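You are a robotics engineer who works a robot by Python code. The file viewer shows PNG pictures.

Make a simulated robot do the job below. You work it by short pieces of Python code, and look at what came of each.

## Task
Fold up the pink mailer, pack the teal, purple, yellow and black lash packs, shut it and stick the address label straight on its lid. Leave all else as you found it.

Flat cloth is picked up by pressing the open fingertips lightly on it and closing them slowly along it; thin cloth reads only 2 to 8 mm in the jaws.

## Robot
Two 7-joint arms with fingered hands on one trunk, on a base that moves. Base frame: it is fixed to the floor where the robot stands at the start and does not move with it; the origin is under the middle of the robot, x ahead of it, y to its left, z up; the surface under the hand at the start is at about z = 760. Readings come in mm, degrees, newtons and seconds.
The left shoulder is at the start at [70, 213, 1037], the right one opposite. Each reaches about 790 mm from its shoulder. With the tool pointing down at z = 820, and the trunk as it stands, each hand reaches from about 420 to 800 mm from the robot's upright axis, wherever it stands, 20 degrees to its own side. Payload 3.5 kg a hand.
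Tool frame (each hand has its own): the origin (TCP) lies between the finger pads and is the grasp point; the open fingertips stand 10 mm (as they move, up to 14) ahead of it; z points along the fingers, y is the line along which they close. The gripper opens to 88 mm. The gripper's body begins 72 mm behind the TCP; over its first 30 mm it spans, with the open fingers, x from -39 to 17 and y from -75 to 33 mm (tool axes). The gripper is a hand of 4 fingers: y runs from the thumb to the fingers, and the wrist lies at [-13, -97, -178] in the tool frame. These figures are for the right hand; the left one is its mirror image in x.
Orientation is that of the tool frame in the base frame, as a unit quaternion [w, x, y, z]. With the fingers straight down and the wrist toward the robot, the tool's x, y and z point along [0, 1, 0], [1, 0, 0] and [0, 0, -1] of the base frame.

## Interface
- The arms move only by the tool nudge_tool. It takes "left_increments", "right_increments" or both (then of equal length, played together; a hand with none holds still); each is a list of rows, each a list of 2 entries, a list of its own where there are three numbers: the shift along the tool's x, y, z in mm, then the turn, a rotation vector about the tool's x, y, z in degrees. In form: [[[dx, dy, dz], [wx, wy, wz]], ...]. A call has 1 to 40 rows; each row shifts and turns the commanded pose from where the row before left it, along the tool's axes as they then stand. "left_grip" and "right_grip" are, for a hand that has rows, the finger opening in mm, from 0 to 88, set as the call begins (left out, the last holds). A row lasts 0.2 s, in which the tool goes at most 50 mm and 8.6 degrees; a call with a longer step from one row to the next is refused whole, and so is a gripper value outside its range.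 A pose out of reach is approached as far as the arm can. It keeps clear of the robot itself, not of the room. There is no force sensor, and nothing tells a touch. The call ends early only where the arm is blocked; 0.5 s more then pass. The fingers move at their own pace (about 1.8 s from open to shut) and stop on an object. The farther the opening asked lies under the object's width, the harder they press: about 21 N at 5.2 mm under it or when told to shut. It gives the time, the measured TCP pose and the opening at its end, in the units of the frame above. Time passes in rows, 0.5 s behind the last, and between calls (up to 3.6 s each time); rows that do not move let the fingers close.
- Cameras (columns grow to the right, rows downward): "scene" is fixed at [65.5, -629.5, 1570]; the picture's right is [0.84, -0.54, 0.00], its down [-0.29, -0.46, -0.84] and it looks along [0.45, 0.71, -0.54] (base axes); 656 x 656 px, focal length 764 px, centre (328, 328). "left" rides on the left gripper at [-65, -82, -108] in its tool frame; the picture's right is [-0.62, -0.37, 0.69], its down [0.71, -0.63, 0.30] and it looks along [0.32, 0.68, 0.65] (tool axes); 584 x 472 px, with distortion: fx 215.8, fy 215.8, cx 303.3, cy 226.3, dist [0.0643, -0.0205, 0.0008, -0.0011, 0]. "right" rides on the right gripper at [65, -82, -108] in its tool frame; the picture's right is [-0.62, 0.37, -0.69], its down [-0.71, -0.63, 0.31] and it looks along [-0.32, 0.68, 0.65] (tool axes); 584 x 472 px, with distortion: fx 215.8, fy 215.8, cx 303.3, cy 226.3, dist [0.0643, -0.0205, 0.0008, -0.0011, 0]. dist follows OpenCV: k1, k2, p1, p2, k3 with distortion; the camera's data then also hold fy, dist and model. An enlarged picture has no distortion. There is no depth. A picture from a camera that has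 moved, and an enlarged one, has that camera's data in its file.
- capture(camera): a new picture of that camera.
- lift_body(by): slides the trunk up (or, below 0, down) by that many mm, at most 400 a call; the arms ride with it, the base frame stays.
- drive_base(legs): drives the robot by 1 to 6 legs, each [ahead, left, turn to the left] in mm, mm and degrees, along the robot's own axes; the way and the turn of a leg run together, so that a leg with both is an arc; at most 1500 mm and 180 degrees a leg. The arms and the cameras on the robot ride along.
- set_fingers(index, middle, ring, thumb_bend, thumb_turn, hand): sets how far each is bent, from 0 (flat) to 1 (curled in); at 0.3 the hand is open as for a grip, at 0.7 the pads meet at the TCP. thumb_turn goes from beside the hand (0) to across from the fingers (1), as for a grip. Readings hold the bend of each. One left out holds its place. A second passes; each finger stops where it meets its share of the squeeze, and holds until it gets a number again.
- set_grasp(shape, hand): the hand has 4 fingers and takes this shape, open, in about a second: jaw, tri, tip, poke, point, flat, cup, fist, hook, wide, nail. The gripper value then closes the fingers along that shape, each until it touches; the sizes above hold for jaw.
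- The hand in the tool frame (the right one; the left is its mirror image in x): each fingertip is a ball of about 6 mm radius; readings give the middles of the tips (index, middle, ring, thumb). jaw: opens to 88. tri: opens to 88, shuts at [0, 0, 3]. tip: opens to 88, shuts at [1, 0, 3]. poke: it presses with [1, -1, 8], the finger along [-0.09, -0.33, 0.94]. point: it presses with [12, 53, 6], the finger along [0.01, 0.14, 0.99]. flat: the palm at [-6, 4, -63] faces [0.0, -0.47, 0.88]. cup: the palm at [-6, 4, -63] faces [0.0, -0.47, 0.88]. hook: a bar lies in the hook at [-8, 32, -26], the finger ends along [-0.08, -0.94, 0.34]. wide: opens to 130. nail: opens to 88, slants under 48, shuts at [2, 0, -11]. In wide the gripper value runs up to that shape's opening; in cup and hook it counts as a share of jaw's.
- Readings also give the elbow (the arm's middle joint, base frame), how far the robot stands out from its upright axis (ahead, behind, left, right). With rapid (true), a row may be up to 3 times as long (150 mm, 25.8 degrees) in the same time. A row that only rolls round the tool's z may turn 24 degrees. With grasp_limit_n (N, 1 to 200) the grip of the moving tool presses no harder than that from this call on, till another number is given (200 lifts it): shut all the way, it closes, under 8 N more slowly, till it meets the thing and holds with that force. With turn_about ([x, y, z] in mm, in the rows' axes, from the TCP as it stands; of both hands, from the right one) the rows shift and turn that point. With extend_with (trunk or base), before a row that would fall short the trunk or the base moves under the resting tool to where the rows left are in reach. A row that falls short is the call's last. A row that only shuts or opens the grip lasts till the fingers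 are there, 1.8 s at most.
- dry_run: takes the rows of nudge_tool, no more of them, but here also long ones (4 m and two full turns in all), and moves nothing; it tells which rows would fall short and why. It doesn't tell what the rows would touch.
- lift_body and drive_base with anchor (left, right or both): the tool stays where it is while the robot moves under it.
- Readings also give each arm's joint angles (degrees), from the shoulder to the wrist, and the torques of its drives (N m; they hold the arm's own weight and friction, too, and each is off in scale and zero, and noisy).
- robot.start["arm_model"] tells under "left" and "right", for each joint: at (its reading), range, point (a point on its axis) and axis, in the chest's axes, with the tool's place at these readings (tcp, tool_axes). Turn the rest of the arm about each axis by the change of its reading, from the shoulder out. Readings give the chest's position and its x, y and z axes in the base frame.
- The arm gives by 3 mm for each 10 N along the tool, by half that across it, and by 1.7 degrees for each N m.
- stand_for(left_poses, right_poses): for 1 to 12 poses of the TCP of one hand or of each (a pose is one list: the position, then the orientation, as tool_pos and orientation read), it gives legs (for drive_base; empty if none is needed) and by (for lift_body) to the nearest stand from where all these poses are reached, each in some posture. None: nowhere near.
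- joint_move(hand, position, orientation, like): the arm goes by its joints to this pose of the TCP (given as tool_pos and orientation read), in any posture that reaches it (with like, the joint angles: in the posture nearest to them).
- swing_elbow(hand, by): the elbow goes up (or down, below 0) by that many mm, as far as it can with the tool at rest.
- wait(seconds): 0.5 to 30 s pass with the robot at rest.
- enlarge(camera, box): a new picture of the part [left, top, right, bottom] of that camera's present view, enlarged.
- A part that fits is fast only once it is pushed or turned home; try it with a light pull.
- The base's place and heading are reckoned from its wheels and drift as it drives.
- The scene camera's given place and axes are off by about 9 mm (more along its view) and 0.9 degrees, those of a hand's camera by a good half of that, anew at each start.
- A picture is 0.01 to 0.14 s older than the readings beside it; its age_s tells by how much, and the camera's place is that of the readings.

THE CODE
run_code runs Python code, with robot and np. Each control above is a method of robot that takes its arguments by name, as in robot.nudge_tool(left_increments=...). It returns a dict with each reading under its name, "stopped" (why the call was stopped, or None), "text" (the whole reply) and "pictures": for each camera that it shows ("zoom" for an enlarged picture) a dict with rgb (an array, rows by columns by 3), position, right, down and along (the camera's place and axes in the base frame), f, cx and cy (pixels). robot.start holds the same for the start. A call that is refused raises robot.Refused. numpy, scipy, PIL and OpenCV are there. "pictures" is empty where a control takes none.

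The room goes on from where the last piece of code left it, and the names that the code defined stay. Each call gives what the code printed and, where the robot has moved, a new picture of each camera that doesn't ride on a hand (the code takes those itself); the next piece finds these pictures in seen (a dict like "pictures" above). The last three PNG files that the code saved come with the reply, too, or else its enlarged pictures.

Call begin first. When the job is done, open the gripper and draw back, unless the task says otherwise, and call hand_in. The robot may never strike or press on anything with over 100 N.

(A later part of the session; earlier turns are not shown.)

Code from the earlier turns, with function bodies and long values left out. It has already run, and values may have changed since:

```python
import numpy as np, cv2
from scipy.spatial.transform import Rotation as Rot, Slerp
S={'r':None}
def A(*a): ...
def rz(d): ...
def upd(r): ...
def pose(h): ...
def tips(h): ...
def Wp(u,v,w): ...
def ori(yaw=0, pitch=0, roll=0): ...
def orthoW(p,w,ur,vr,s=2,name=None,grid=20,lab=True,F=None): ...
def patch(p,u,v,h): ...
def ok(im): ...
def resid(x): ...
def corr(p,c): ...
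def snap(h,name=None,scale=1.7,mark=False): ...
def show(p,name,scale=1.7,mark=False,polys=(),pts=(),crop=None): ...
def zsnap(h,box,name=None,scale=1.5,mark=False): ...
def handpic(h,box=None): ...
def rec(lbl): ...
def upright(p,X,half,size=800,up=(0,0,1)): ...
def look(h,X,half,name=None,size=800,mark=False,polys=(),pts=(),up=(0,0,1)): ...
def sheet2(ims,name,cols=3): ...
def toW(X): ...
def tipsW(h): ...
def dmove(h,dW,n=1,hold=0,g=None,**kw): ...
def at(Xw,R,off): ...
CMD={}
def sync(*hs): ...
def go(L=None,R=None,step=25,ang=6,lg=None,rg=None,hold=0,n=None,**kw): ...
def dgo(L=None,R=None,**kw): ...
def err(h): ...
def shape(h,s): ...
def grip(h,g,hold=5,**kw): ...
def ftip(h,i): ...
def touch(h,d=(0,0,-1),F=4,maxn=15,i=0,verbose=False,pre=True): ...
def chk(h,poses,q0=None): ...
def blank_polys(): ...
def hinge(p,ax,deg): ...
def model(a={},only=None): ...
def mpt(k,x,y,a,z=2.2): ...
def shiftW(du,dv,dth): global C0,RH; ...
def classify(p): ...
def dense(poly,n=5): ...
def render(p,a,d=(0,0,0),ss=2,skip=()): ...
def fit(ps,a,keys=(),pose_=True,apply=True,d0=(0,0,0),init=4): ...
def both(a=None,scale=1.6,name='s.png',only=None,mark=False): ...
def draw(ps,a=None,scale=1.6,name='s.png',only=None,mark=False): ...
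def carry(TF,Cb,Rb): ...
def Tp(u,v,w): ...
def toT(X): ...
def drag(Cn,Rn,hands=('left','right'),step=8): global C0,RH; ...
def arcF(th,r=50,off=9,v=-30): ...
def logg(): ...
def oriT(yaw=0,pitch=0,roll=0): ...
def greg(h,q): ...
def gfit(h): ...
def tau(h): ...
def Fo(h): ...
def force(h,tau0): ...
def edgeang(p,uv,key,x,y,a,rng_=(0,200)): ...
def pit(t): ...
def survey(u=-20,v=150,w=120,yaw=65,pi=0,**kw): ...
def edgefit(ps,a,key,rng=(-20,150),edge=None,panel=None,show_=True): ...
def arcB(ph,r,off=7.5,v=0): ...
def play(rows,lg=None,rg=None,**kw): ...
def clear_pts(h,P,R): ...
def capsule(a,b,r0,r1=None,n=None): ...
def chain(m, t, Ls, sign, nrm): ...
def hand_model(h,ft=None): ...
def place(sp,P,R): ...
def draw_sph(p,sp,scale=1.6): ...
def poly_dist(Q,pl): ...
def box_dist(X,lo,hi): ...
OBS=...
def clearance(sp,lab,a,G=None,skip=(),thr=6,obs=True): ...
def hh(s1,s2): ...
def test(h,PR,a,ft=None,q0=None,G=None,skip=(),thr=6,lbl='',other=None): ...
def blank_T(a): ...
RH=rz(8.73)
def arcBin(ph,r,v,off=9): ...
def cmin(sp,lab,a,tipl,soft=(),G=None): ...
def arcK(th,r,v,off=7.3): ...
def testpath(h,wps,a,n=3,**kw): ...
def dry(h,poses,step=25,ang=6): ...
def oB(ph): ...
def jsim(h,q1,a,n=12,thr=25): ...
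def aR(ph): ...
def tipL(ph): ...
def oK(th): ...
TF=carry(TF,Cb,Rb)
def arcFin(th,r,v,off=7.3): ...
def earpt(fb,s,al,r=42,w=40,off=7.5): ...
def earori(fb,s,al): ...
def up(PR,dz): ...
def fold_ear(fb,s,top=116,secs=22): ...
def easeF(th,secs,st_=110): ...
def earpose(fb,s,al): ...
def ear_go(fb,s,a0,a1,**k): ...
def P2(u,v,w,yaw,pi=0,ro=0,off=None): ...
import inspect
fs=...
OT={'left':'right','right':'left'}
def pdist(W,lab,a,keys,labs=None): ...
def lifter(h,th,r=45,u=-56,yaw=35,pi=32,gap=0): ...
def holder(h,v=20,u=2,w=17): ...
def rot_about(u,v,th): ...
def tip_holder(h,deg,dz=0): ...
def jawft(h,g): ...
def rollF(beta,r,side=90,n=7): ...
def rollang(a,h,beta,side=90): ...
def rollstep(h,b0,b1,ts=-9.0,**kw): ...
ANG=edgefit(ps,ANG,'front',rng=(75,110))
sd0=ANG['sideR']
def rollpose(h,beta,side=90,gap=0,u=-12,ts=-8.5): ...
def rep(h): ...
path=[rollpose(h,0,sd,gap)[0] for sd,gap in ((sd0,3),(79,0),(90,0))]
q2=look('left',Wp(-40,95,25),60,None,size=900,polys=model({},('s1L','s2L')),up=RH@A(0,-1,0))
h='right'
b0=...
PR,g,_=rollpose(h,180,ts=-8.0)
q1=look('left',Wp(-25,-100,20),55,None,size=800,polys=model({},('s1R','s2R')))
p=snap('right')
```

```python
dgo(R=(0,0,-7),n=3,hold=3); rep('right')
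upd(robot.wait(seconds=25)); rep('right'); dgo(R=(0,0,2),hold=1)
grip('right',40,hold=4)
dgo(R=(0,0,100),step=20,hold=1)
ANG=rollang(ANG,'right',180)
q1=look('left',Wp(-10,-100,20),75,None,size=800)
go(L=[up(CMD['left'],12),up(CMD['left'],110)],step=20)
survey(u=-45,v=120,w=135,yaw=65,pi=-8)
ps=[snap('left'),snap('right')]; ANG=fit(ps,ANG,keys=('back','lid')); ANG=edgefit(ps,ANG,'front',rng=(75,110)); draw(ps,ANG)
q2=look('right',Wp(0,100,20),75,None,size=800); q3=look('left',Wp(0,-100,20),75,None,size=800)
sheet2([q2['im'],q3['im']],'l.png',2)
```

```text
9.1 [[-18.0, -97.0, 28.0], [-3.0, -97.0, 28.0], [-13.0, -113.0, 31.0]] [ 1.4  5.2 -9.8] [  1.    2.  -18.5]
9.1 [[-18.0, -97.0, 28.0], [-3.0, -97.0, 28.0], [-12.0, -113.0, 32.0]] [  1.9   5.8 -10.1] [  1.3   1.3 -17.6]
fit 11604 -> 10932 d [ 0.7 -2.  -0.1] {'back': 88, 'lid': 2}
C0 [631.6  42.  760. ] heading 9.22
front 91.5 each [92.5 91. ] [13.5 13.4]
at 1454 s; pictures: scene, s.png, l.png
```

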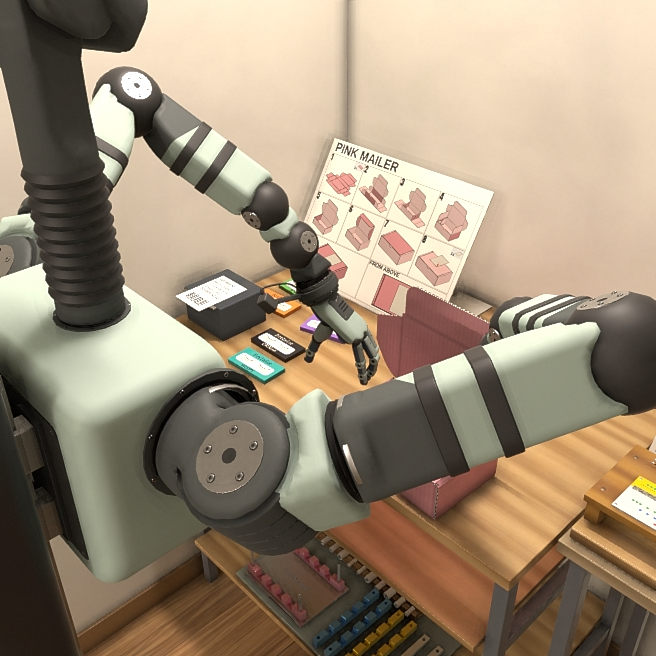

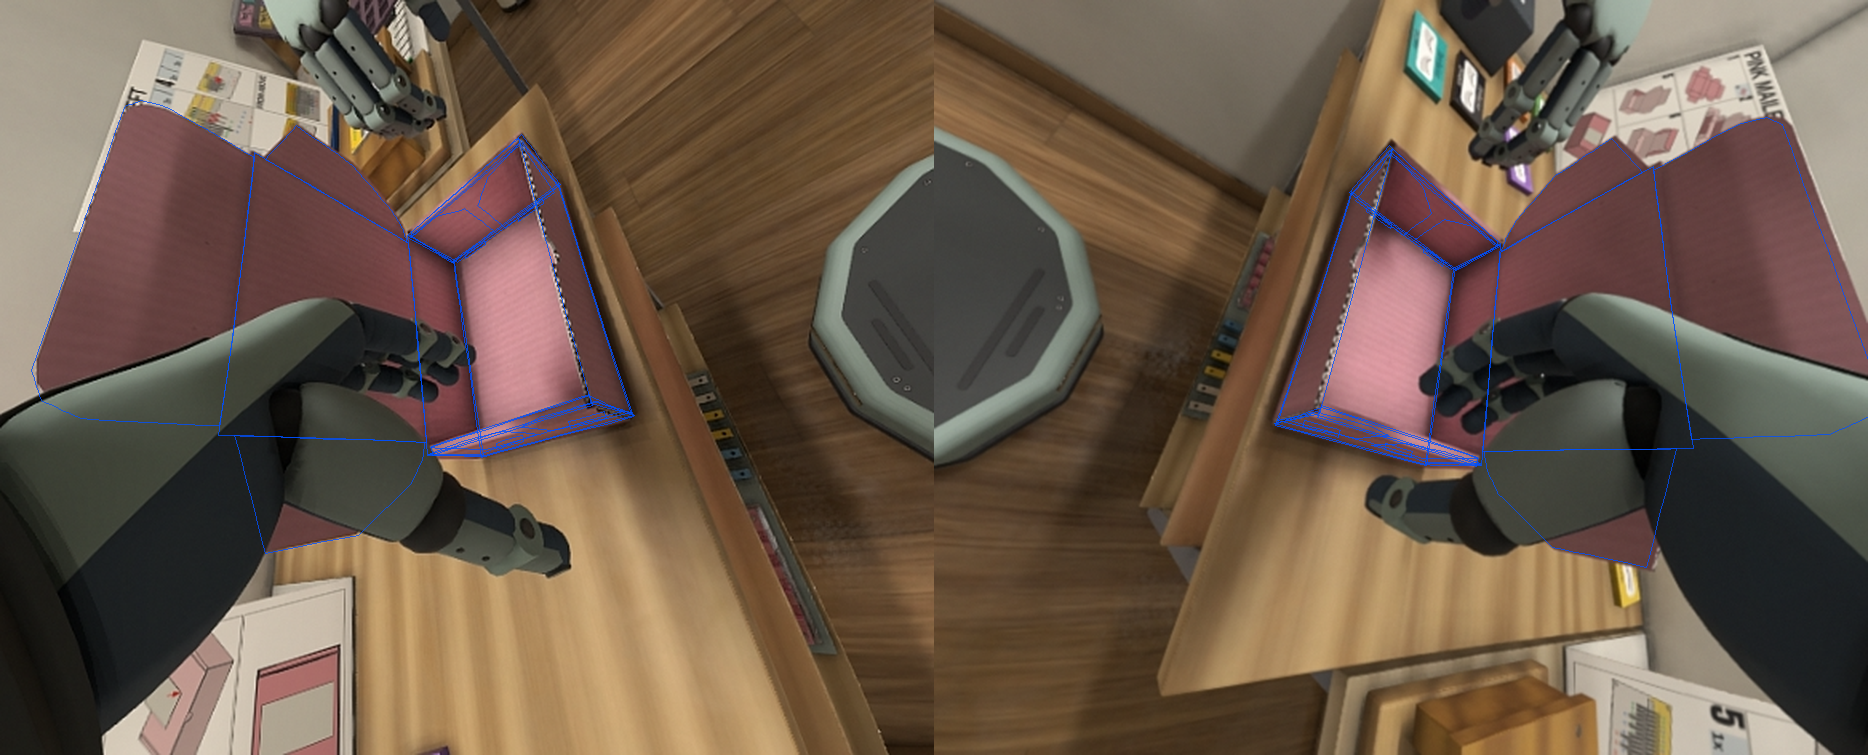

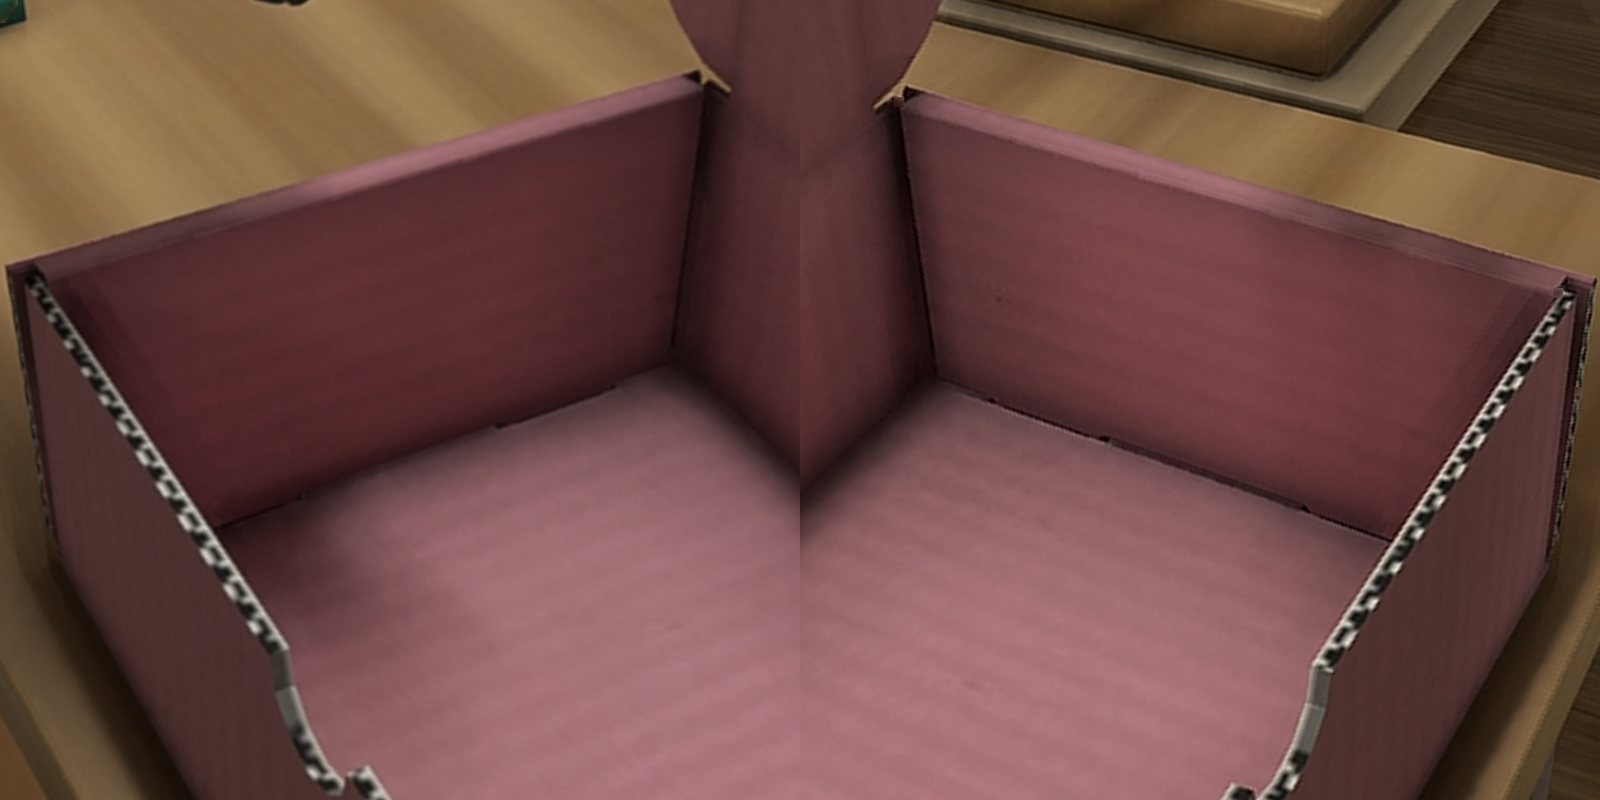

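```python
ANG.update(back=89,lid=0,front=91,sideL=90,sideR=90)
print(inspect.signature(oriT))
v1=(Tp(-90,260,130),oriT(-30,-20,0)); v2=(Tp(20,340,140),oriT(0,-20,0))
testpath('left',[v1,v2],ANG,n=2,thr=25)
go(L=v1,hold=2); pA=snap('left'); zA=look('left',Tp(-10,350,6),190,None,size=1400)
go(L=v2,hold=2); pB=snap('left'); zB=look('left',Tp(10,350,6),190,None,size=1400)
sheet2([orthoW(p,12,(-130,160),(270,470),s=3,F=TF) for p in (zA,zB)],'s.png',2)
```

```text
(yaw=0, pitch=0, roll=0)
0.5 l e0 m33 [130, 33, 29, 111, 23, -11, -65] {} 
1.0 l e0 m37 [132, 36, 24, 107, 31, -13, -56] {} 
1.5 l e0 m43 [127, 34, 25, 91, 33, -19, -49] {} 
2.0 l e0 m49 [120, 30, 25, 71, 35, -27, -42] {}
at 1458 s; pictures: scene, s.png
```

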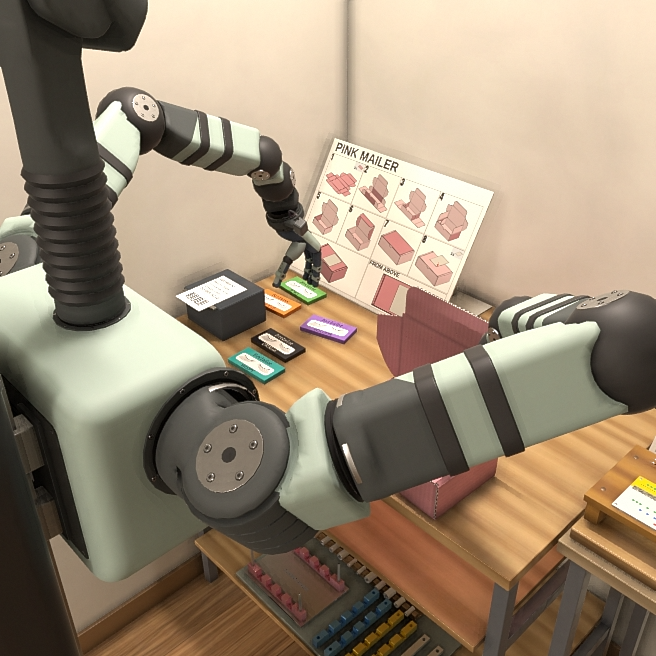

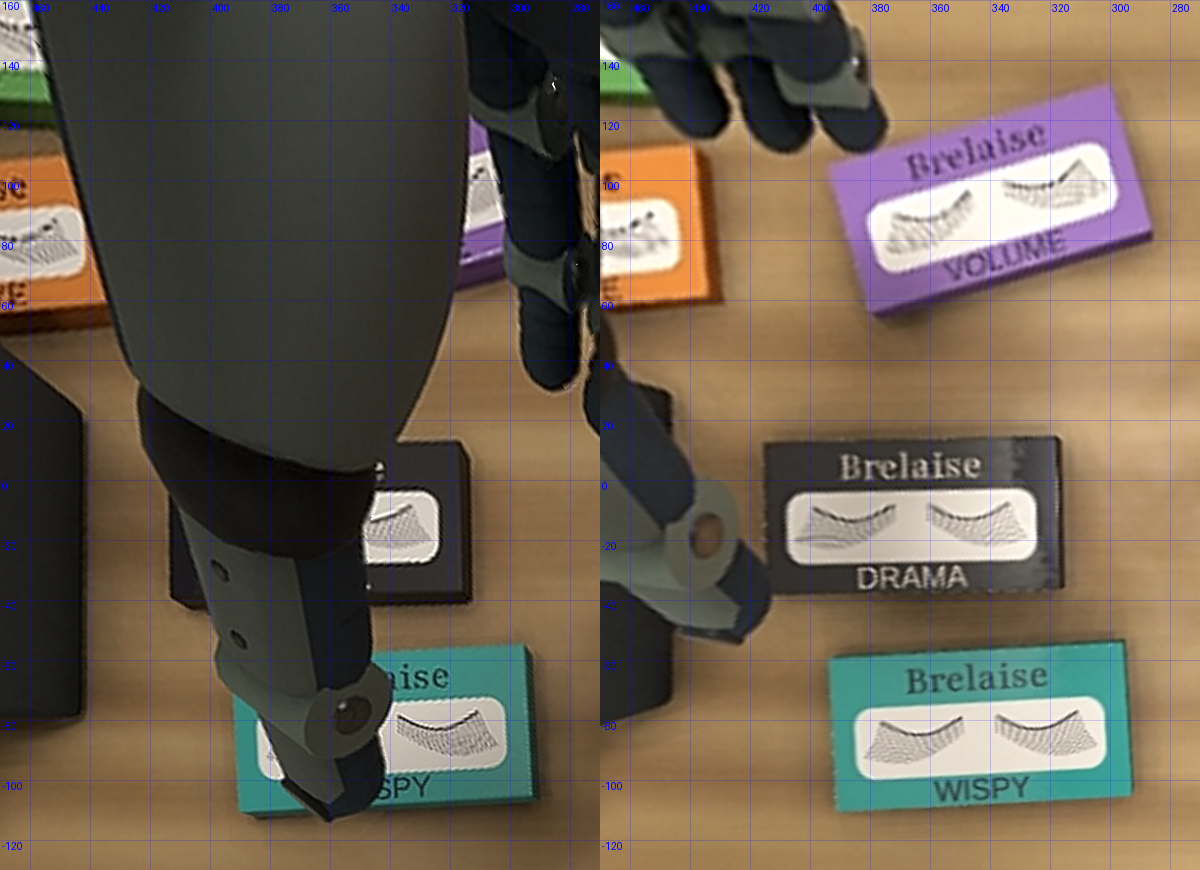

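```python
PK={'teal':(-81.9,343.1,3.3),'black':(-11.7,365.8,1.4),'purple':(94,340,15.8)}
def packpoly(c,w=12,F=None):
    Cc,Rr=F or TF; R=rz(c[2]); return [(A(c[0],c[1],w)+R@A(a,b,0))@Rr.T+Cc for a,b in ((-25.8,-49.4),(25.8,-49.4),(25.8,49.4),(-25.8,49.4),(-25.8,-49.4))]
def pickpose(c,off=-15,w=10.5,pi=0):
    X=A(c[0],c[1],w)+rz(c[2])@A(0,off,0); return (Tp(*X),oriT(c[2],pi,0))
PP=pickpose(PK['teal'])
OBS['packs']=((55,285,0),(205,555,15))
testpath('left',[up(PP,60),PP],ANG,n=2,thr=10,ft=jawft('left',60))
go(L=up(PP,50),lg=60); go(L=up(PP,14),step=12,hold=2)
print(toT(tips('left')),S['r']['left_grip_width'])
q1=look('left',Tp(-82,335,8),75,'s.png',size=900,polys=[packpoly(PK[k]) for k in PK],mark=True)
```

```text
0.5 l e0 m44 [126, 43, 24, 97, 30, 0, -38] {} 
1.0 l e0 m29 [126, 54, 19, 115, 22, 25, -43] {} 
1.5 l e0 m32 [120, 53, 20, 112, 16, 27, -44] {} 
2.0 l e0 m35 [113, 51, 20, 109, 11, 29, -46] {'t3/table': 1, 't1/table': 2, 't0/table': 2, 't2/table': 5} 
[[ -46.9  325.7   19.7]
 [ -47.2  340.7   21.1]
 [ -47.9  353.5   23.7]
 [-119.5  326.9   23.1]] 59.9
at 1461 s; pictures: scene, s.png
```

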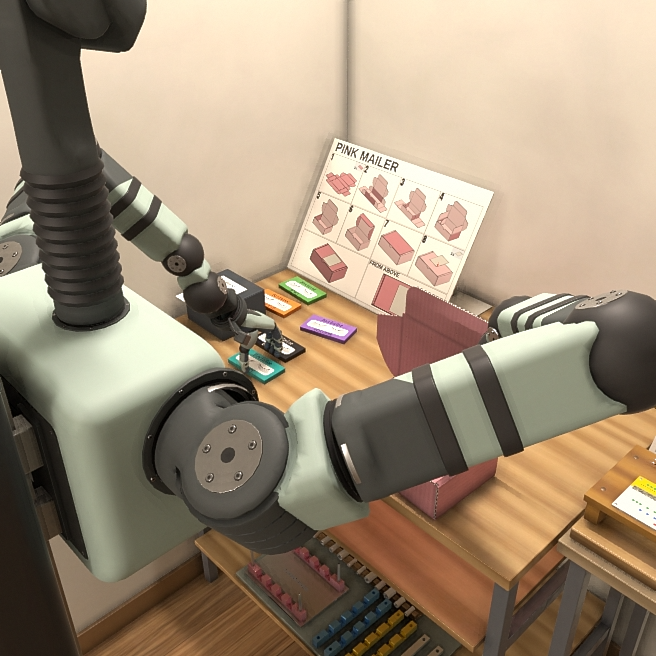

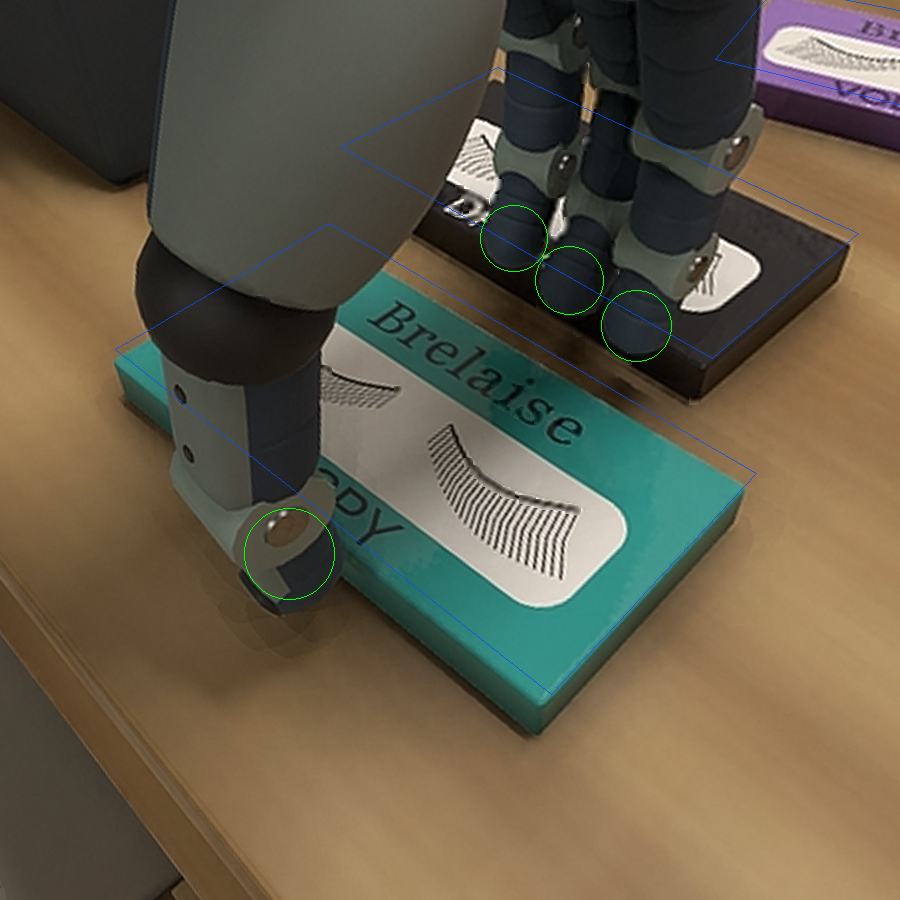

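```python
PK['teal']=(-83,343.1,3.3); PK['black']=(-13,365.8,1.4)
PP=pickpose(PK['teal'],w=10.5)
go(L=up(PP,12),step=4); go(L=PP,step=4,hold=2); print(toT(tips('left')),Fo('left'))
grip('left',40,hold=6,grasp_limit_n=12); print(S['r']['left_grip_width'],toT(tips('left')),Fo('left'))
go(L=up(PP,20),step=5); go(L=up(PP,100),step=20,hold=1); print(S['r']['left_grip_width'])
q1=look('left',pose('left')[0],80,'s.png',size=800)
```

```text
[[ -46.5  325.5    7.7]
 [ -46.7  340.5    9.1]
 [ -47.5  353.4   11.7]
 [-119.2  326.9   11.1]] [-1.1  0.1  1.6]
45.4 [[ -54.5  324.6    8.8]
 [ -54.6  338.7    8.5]
 [ -54.8  353.6   10.7]
 [-112.7  327.3    8.2]] [ 0.4 -0.1 -0.4]
45.1
at 1467 s; pictures: scene, s.png
```

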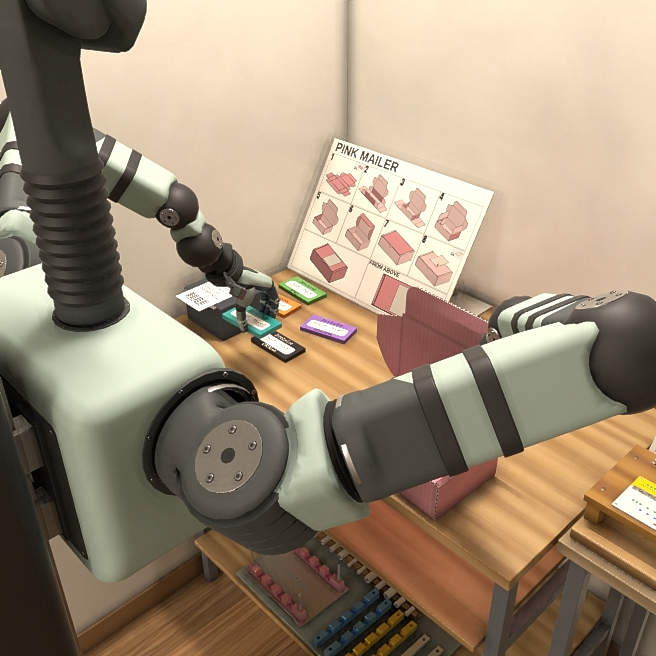

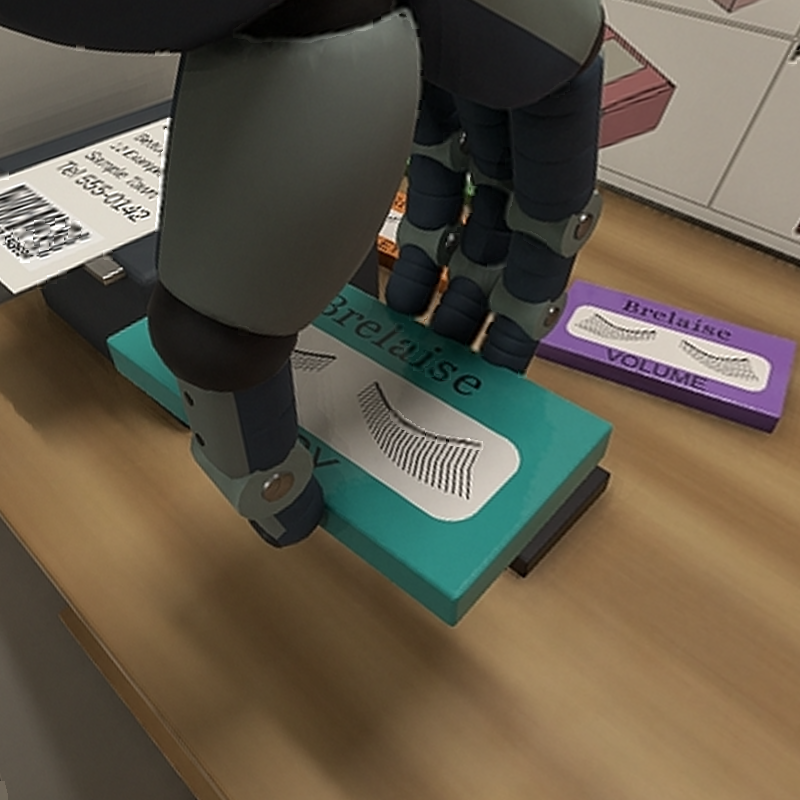

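```python
code='''
def packsph(PR,off=15,h='left'):
    s=1 if h=='left' else -1
    X=np.array([(s*(off+x),y,z) for x in np.linspace(-46,46,12) for y in np.linspace(-22.5,22.5,6) for z in (1.5,7.5)])
    return np.c_[X@PR[1].T+PR[0],np.full(len(X),3.3)]
def packtest(h,wps,off=15,n=3,thr=8,a=None):
    cur=CMD[h]
    for k,w in enumerate(wps):
        sl=Slerp([0,1],Rot.from_matrix([cur[1],w[1]]))
        for t in np.linspace(0,1,n+1)[1:]:
            sp=packsph((cur[0]+(w[0]-cur[0])*t,sl(t).as_matrix()),off,h); c=clearance(sp,np.array(['pk']*len(sp)),a or ANG,thr=thr)
            if c: print('pack %.1f'%(k+t),c)
        cur=w
'''
open('/workdir/lib22.py','w').write(code); exec(code)
go(R=(Wp(-50,-215,140),ori(70,-5,0)))
PL=(Wp(-7,-36,13),ori(-90,0,0))
wps=[(Wp(-40,170,115),ori(-60,0,0)),(Wp(-15,-36,110),ori(-90,0,0)),up(PL,45)]
testpath('left',wps+[PL],ANG,n=2,thr=8); packtest('left',wps+[PL])
go(L=wps,step=25,hold=2)
ps=both(ANG)
```

```text
0.5 l e0 m25 [131, 51, 22, 119, 17, 9, -65] {} 
1.0 l e0 m31 [125, 40, 28, 113, 9, -8, -83] {} 
1.5 l e0 m41 [117, 24, 37, 103, 7, -14, -82] {} 
2.0 l e0 m29 [110, 6, 43, 85, 6, -26, -85] {} 
2.5 l e0 m28 [107, 5, 42, 82, 5, -26, -86] {} 
3.0 l e0 m27 [103, 4, 41, 78, 4, -25, -88] {} 
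3.5 l e0 m26 [99, 3, 40, 75, 3, -25, -89] {} 
4.0 l e0 m25 [96, 2, 39, 72, 2, -25, -90] {'t1/base': 1, 't3/base': 1, 't0/base': 2, 't1/table': 3, 't3/table': 3, 't0/table': 4, 't2/base': 5, 't2/table': 7} 
pack 4.0 {'pk/base': 0, 'pk/table': 2}
at 1475 s; pictures: scene, s.png
```

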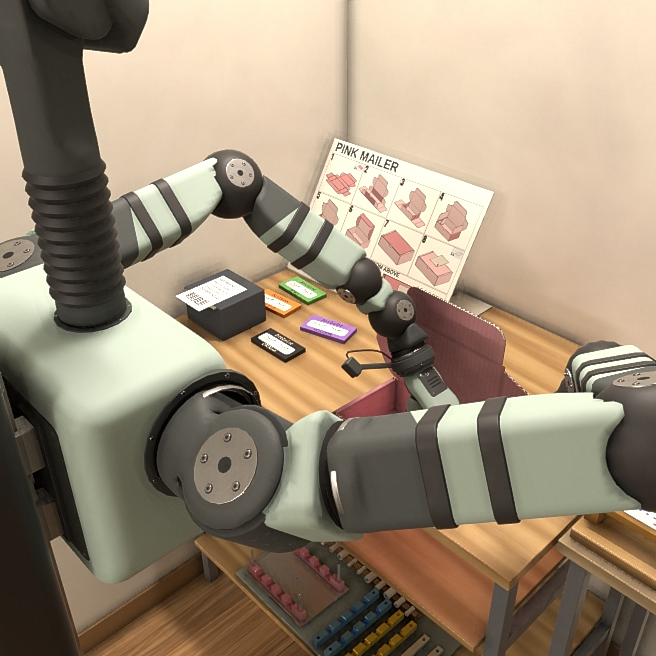

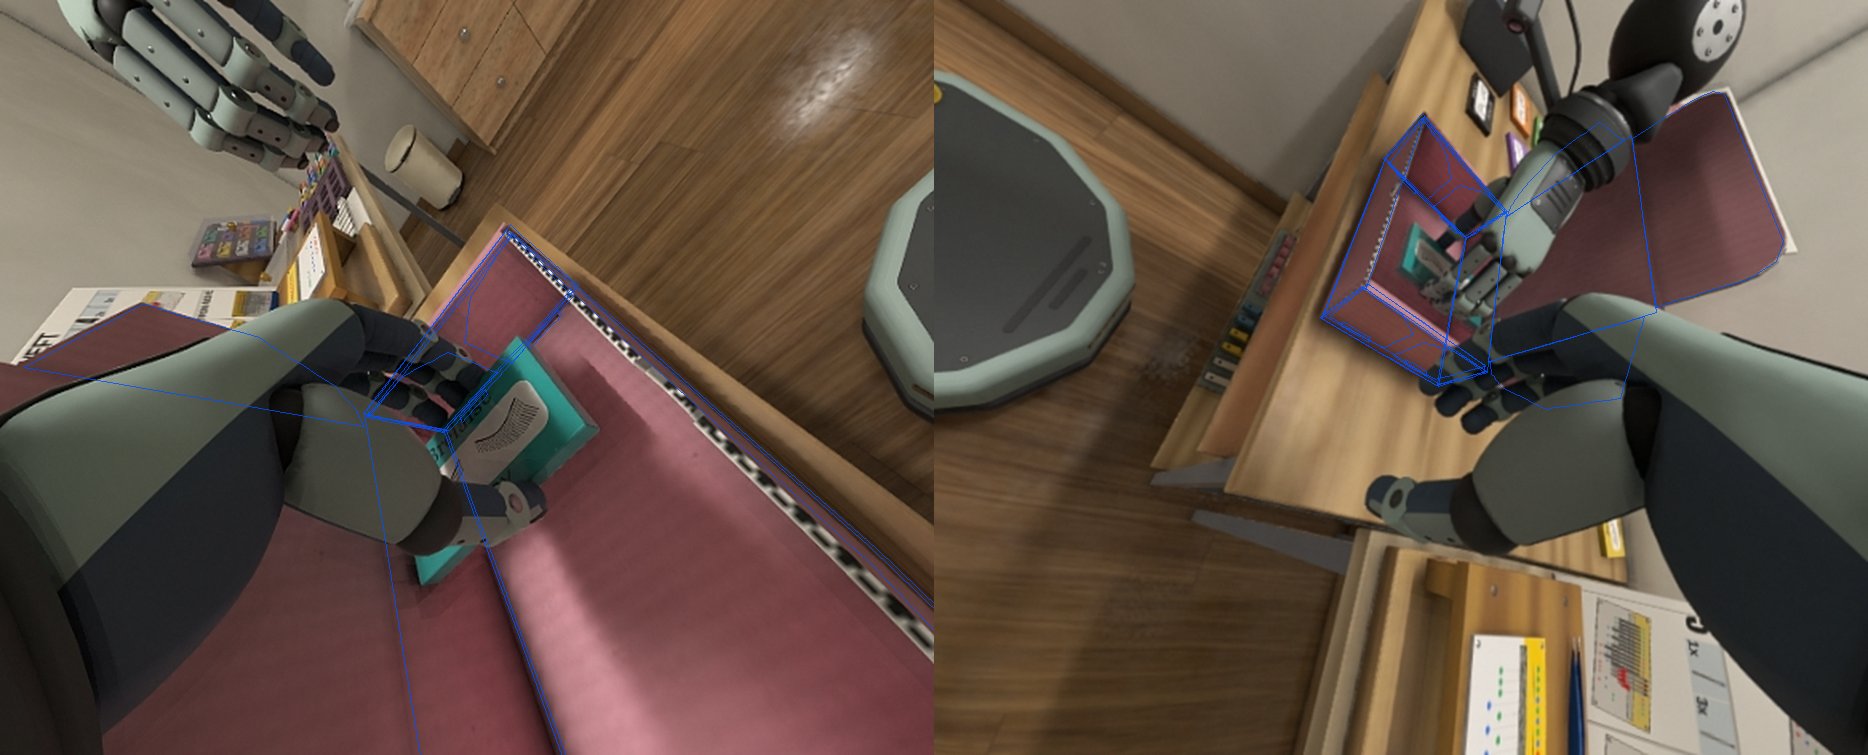

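```python
PL=(Wp(-4,-36,13),ori(-90,0,0))
go(L=up(PL,8),step=10); go(L=PL,step=3,hold=2); print(tipsW('left'),Fo('left'))
grip('left',59,hold=3); go(L=up(PL,20),step=6); go(L=up(PL,100),hold=1)
p=snap('left'); I1=orthoW(p,14,(-80,80),(-110,110),s=3)
PK['purple']=(93,340,15.8); PP=pickpose(PK['purple'])
OBS['packs']=((55,430,0),(205,555,15))
wps=[(Wp(-30,170,115),ori(-60,0,0)),(Tp(30,310,90),oriT(0,0,0)),up(PP,40),up(PP,14)]
testpath('left',wps+[PP],ANG,n=2,thr=15,ft=jawft('left',68))
go(L=wps[:3],lg=68); go(L=wps[3],step=10,hold=2)
q1=look('left',Tp(93,335,8),75,None,size=700,polys=[packpoly(PK['purple'])],mark=True)
sheet2([I1,q1['im']],'s.png',2)
```

```text
[[ -6.5 -63.7  11.9]
 [  8.2 -64.6  12.6]
 [ 21.8 -63.4  15.5]
 [ -2.4  -4.9  13.3]] [-0.9 -0.9 -3.7]
0.5 l e0 m44 [117, 23, 37, 100, 6, -16, -82] {} 
1.0 l e0 m33 [124, 39, 29, 111, 9, -9, -82] {} 
1.5 l e0 m40 [122, 43, 28, 104, 13, 2, -64] {} 
2.0 l e0 m54 [116, 40, 30, 90, 23, 8, -41] {} 
2.5 l e0 m57 [109, 34, 33, 78, 25, 7, -33] {} 
3.0 l e0 m51 [101, 28, 35, 63, 28, 3, -27] {} 
3.5 l e0 m50 [99, 27, 35, 62, 27, 4, -27] {} 
4.0 l e0 m49 [97, 26, 35, 60, 26, 4, -27] {} 
4.5 l e0 m49 [95, 26, 35, 59, 25, 4, -27] {'t3/table': 8, 't1/table': 9, 't0/table': 9, 't2/table': 12} 
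5.0 l e0 m49 [94, 26, 35, 58, 24, 4, -27] {'t3/table': 1, 't0/table': 2, 't1/table': 2, 't2/table': 5, 'f1/table': 12}
at 1488 s; pictures: scene, s.png
```

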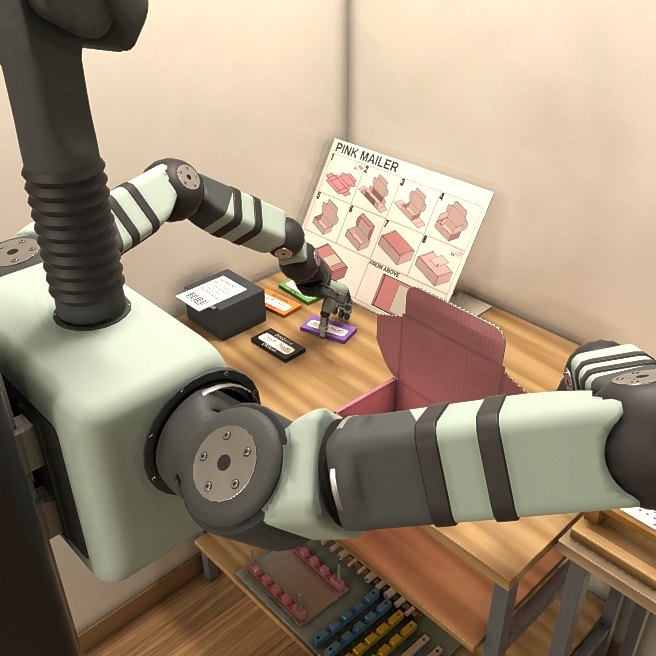

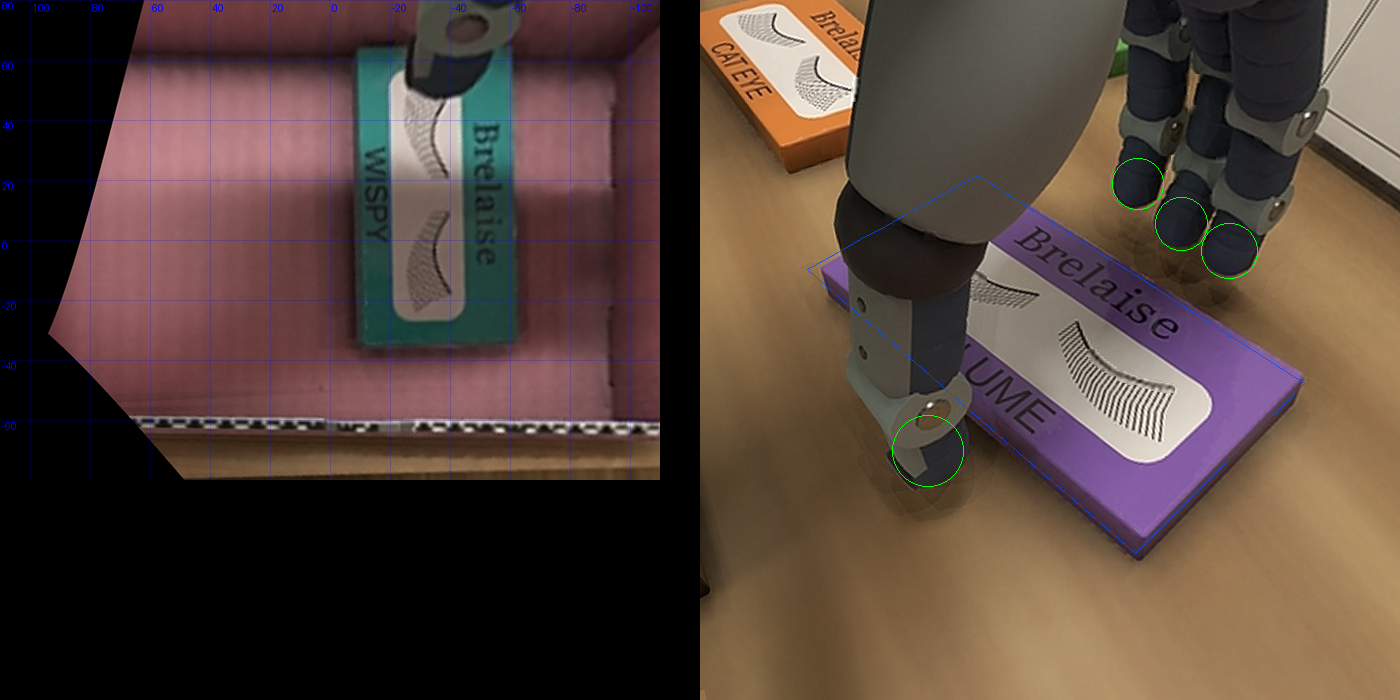

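```python
PP=pickpose((94,340,15.8))
go(L=PP,step=4,hold=2); print(toT(tips('left'))[:,2],Fo('left'))
grip('left',40,hold=7,grasp_limit_n=12); print(S['r']['left_grip_width'],Fo('left'))
go(L=up(PP,20),step=5); go(L=up(PP,90),step=20,hold=1); print(S['r']['left_grip_width'])
q1=look('left',pose('left')[0],80,None,size=600)
assert 42<S['r']['left_grip_width']<52
PL=(Wp(-6,37,13),ori(-90,0,0))
wps=[(Wp(-30,230,110),ori(-40,0,0)),(Wp(-35,140,115),ori(-75,0,0)),(Wp(-15,37,110),ori(-90,0,0)),up(PL,45)]
packtest('left',wps); testpath('left',wps+[PL],ANG,n=1,thr=8)
go(L=wps,step=25,hold=2)
ps=[snap('left'),snap('right')]; sheet2([q1['im'],show(ps[1],None,1.5,polys=model(ANG))],'s.png',2)
```

```text
[6.4 6.1 9.6 8. ] [ 0.5 -0.1 -2.1]
45.7 [-1.6 -0.  -2.3]
45.8
1.0 l e0 m29 [128, 48, 25, 115, 13, 2, -73] {} 
2.0 l e0 m38 [121, 34, 31, 106, 7, -19, -91] {} 
3.0 l e0 m39 [113, 16, 39, 91, 5, -28, -91] {} 
4.0 l e0 m37 [105, 14, 38, 84, 3, -27, -94] {} 
5.0 l e0 m35 [98, 12, 37, 79, 1, -26, -96] {'t3/base': 1, 't1/base': 2, 't0/base': 2, 't3/table': 3, 't1/table': 4, 't2/base': 5, 't0/table': 5, 'thenar/innerL': 6, 't2/table': 7, 'thenar/spineL': 8}
at 1501 s; pictures: scene, s.png
```

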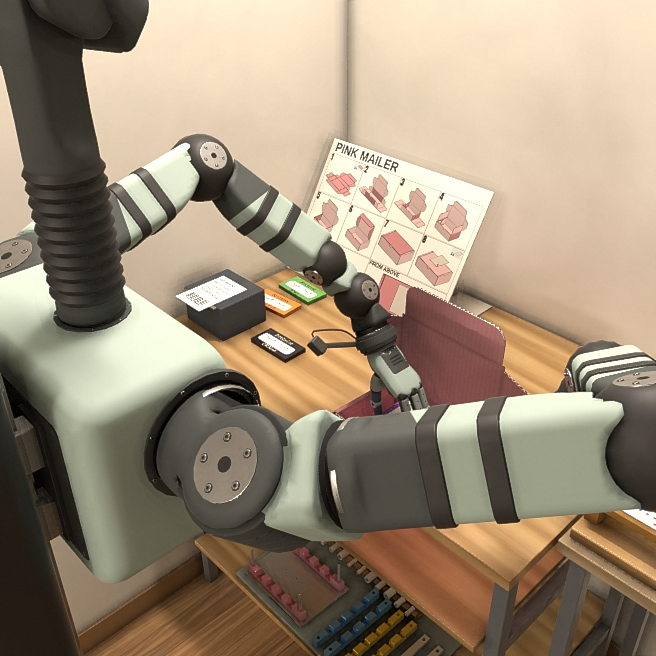

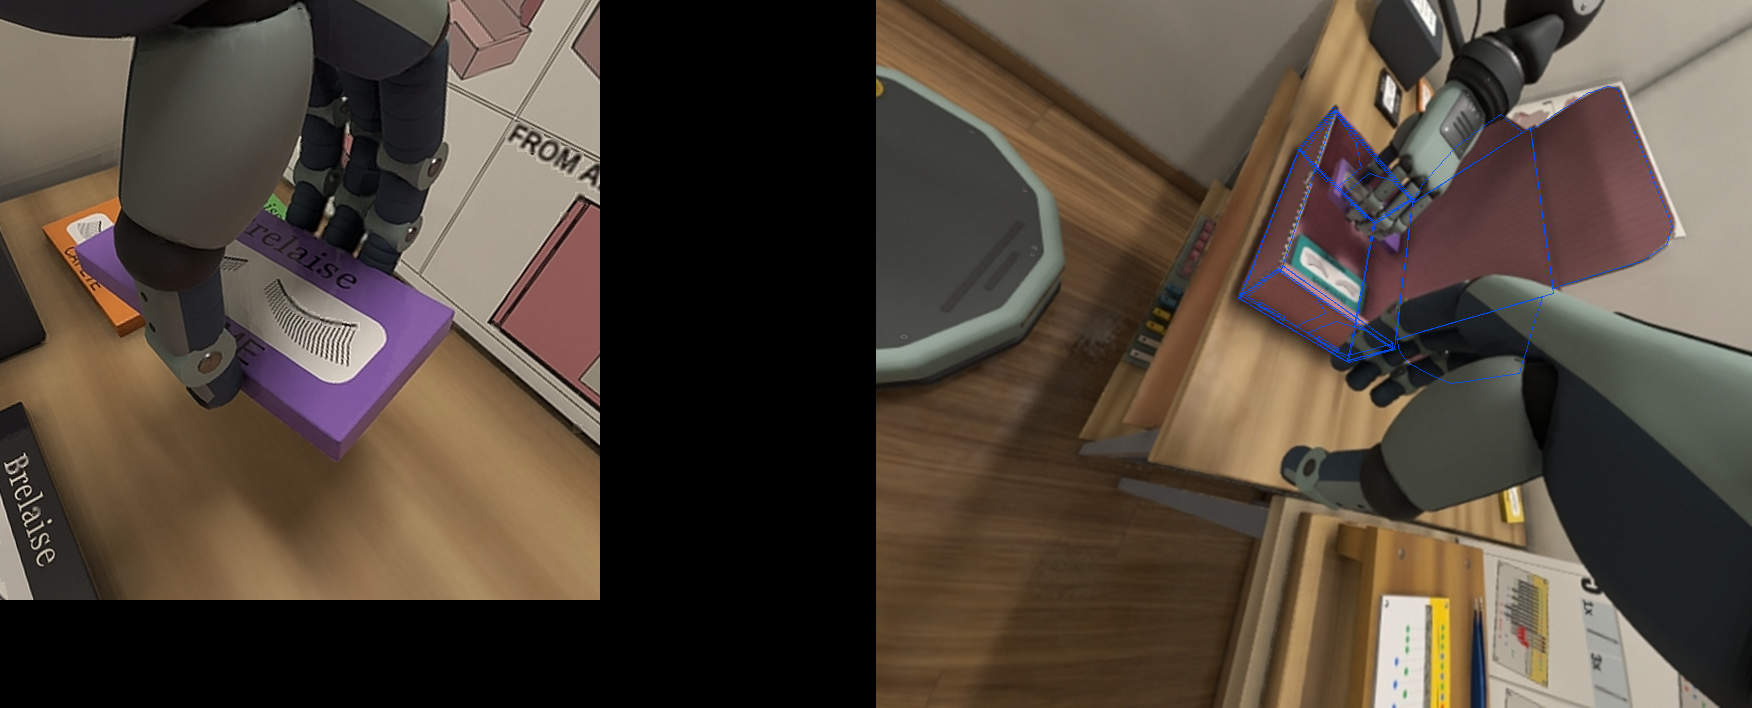

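```python
PL=(Wp(-5,35,13),ori(-90,0,0))
go(L=up(PL,8),step=10); go(L=PL,step=3,hold=2); print(tipsW('left'),Fo('left'))
grip('left',56,hold=3); go(L=up(PL,20),step=6); go(L=up(PL,100),hold=1)
go(L=(Wp(-45,130,135),ori(-65,-8,0)),hold=1)
p=snap('left'); I1=orthoW(p,14,(-80,80),(-110,110),s=3)
vr=(Tp(20,-190,190),oriT(10,-5,0)); testpath('right',[vr],ANG,n=3,thr=30)
go(R=vr,rg=68,hold=2)
z=look('right',Tp(340,-190,6),130,None,size=900); I2=orthoW(z,12,(280,430),(-290,-100),s=3,F=TF)
sheet2([I1,I2,z['im'].resize((600,600))],'s.png',3)
print({k:S['r'][k] for k in S['r'] if not k.startswith(('left','right','text','pictures'))})
```

```text
[[-8.1  6.5 10.4]
 [ 5.2  7.2 10. ]
 [19.2  6.8 12.8]
 [-3.4 66.4 10.8]] [-1.1 -0.5 -3.8]
0.3 r e0 m35 [128, 50, 38, 109, 31, -12, -80] {} 
0.7 r e0 m41 [126, 43, 42, 103, 35, -5, -58] {'f0/dustR': 11, 't0/dustR': 11, 't1/dustR': 19, 'f1/dustR': 19} 
1.0 r e0 m41 [124, 32, 46, 94, 43, -2, -38] {'t3/dustR': 28} 
{'stopped': None, 't': 1511.9, 'trunk travel left (down, up)': [-705.0, 135.0], 'robot x, y, heading': [135.7, -30.1, 10.8], 'stands out': [646.0, 265.0, 414.0, 438.0], 'chest position': [138.3, -30.3, 1142.8], 'chest axes': [[0.9821, 0.1882, -0.0034], [-0.1882, 0.9821, 0.0004], [0.0034, 0.0002, 1.0]]}
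at 1512 s; pictures: scene, s.png
```

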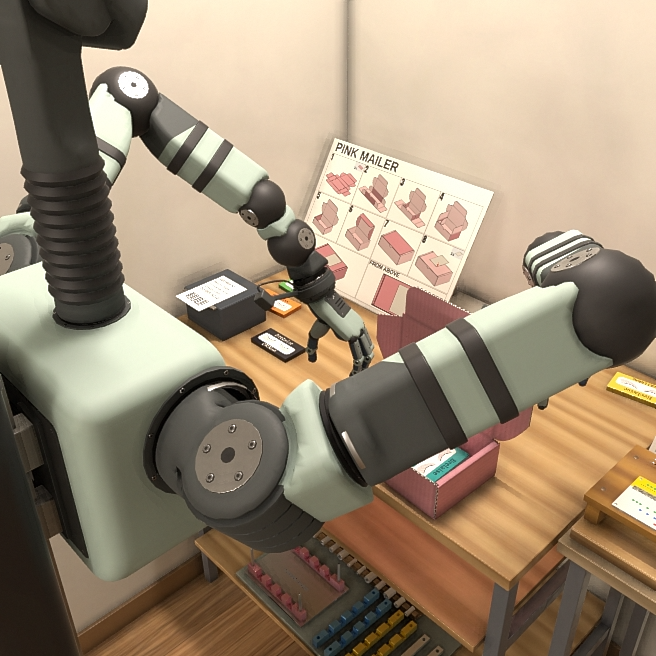

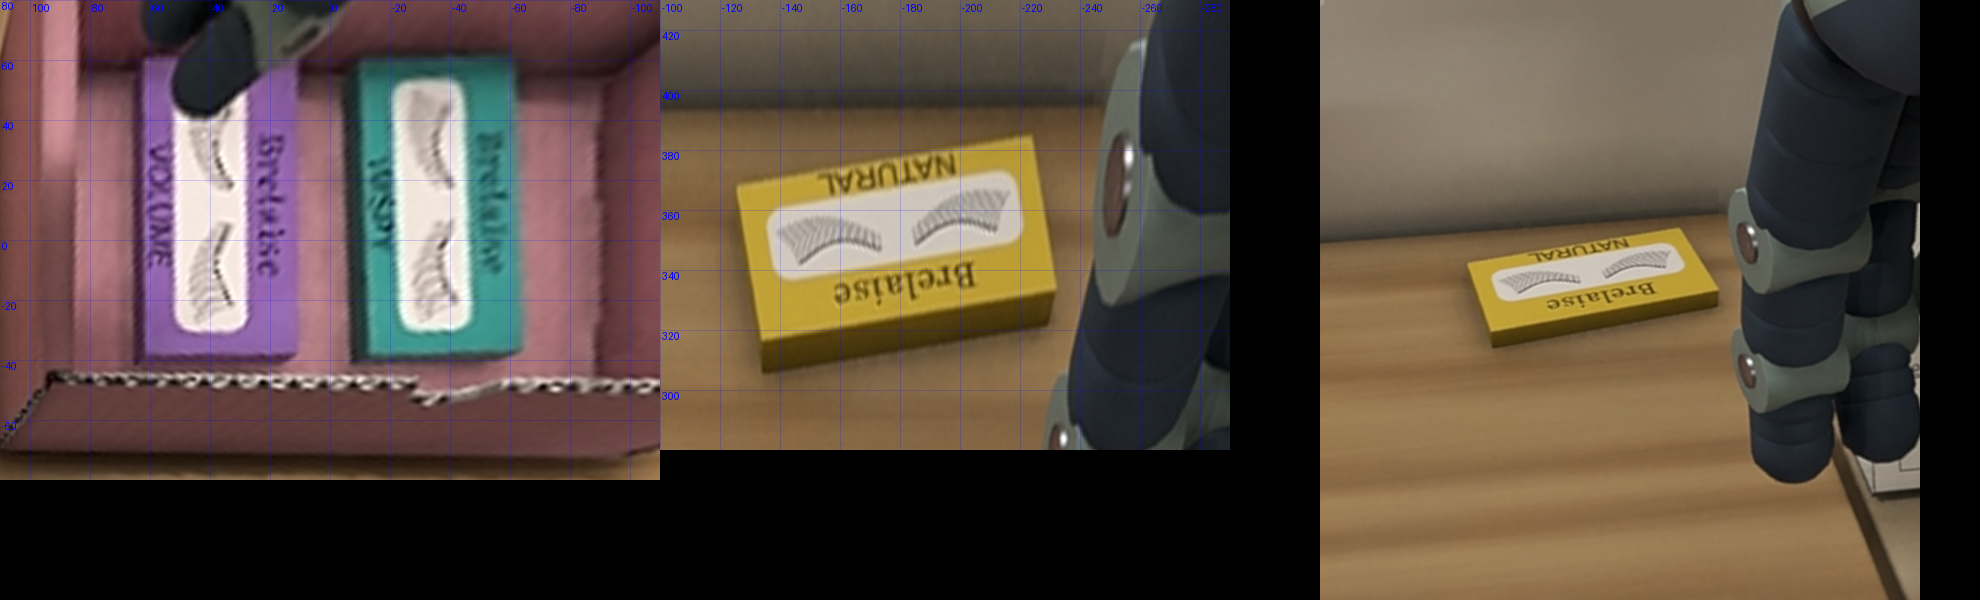

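```python
import re
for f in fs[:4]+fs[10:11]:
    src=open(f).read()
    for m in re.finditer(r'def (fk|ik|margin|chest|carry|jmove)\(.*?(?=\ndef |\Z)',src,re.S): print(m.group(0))
PK['yellow']=(351.6,-179,9.3)
PY=pickpose(PK['yellow'],off=15)
print(robot.stand_for(right_poses=[list(map(float,np.r_[PY[0],np.roll(Rot.from_matrix(PY[1]).as_quat(),1)]))])['text'])
```

```text
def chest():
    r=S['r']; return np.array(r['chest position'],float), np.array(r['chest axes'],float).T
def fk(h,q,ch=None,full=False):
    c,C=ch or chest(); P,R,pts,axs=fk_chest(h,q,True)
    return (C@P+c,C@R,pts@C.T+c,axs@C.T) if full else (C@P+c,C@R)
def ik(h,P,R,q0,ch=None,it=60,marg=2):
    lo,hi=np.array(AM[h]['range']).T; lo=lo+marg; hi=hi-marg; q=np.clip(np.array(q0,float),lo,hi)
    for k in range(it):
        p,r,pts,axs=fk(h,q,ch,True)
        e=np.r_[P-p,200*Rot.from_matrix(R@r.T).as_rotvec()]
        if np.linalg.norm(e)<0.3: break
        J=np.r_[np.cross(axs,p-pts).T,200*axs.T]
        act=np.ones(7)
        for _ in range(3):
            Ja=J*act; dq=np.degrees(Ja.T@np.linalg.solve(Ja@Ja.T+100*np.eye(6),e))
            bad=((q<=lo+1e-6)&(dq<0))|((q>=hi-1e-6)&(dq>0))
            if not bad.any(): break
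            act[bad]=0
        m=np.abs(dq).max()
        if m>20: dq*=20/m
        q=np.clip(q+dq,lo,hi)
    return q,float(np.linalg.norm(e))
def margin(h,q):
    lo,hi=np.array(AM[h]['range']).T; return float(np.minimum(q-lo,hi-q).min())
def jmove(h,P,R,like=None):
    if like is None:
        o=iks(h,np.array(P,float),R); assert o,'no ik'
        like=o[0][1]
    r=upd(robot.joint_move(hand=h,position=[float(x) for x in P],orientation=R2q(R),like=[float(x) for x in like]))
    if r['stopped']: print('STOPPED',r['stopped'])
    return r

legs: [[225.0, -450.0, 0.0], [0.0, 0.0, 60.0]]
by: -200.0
at 1512 s; pictures: scene
```

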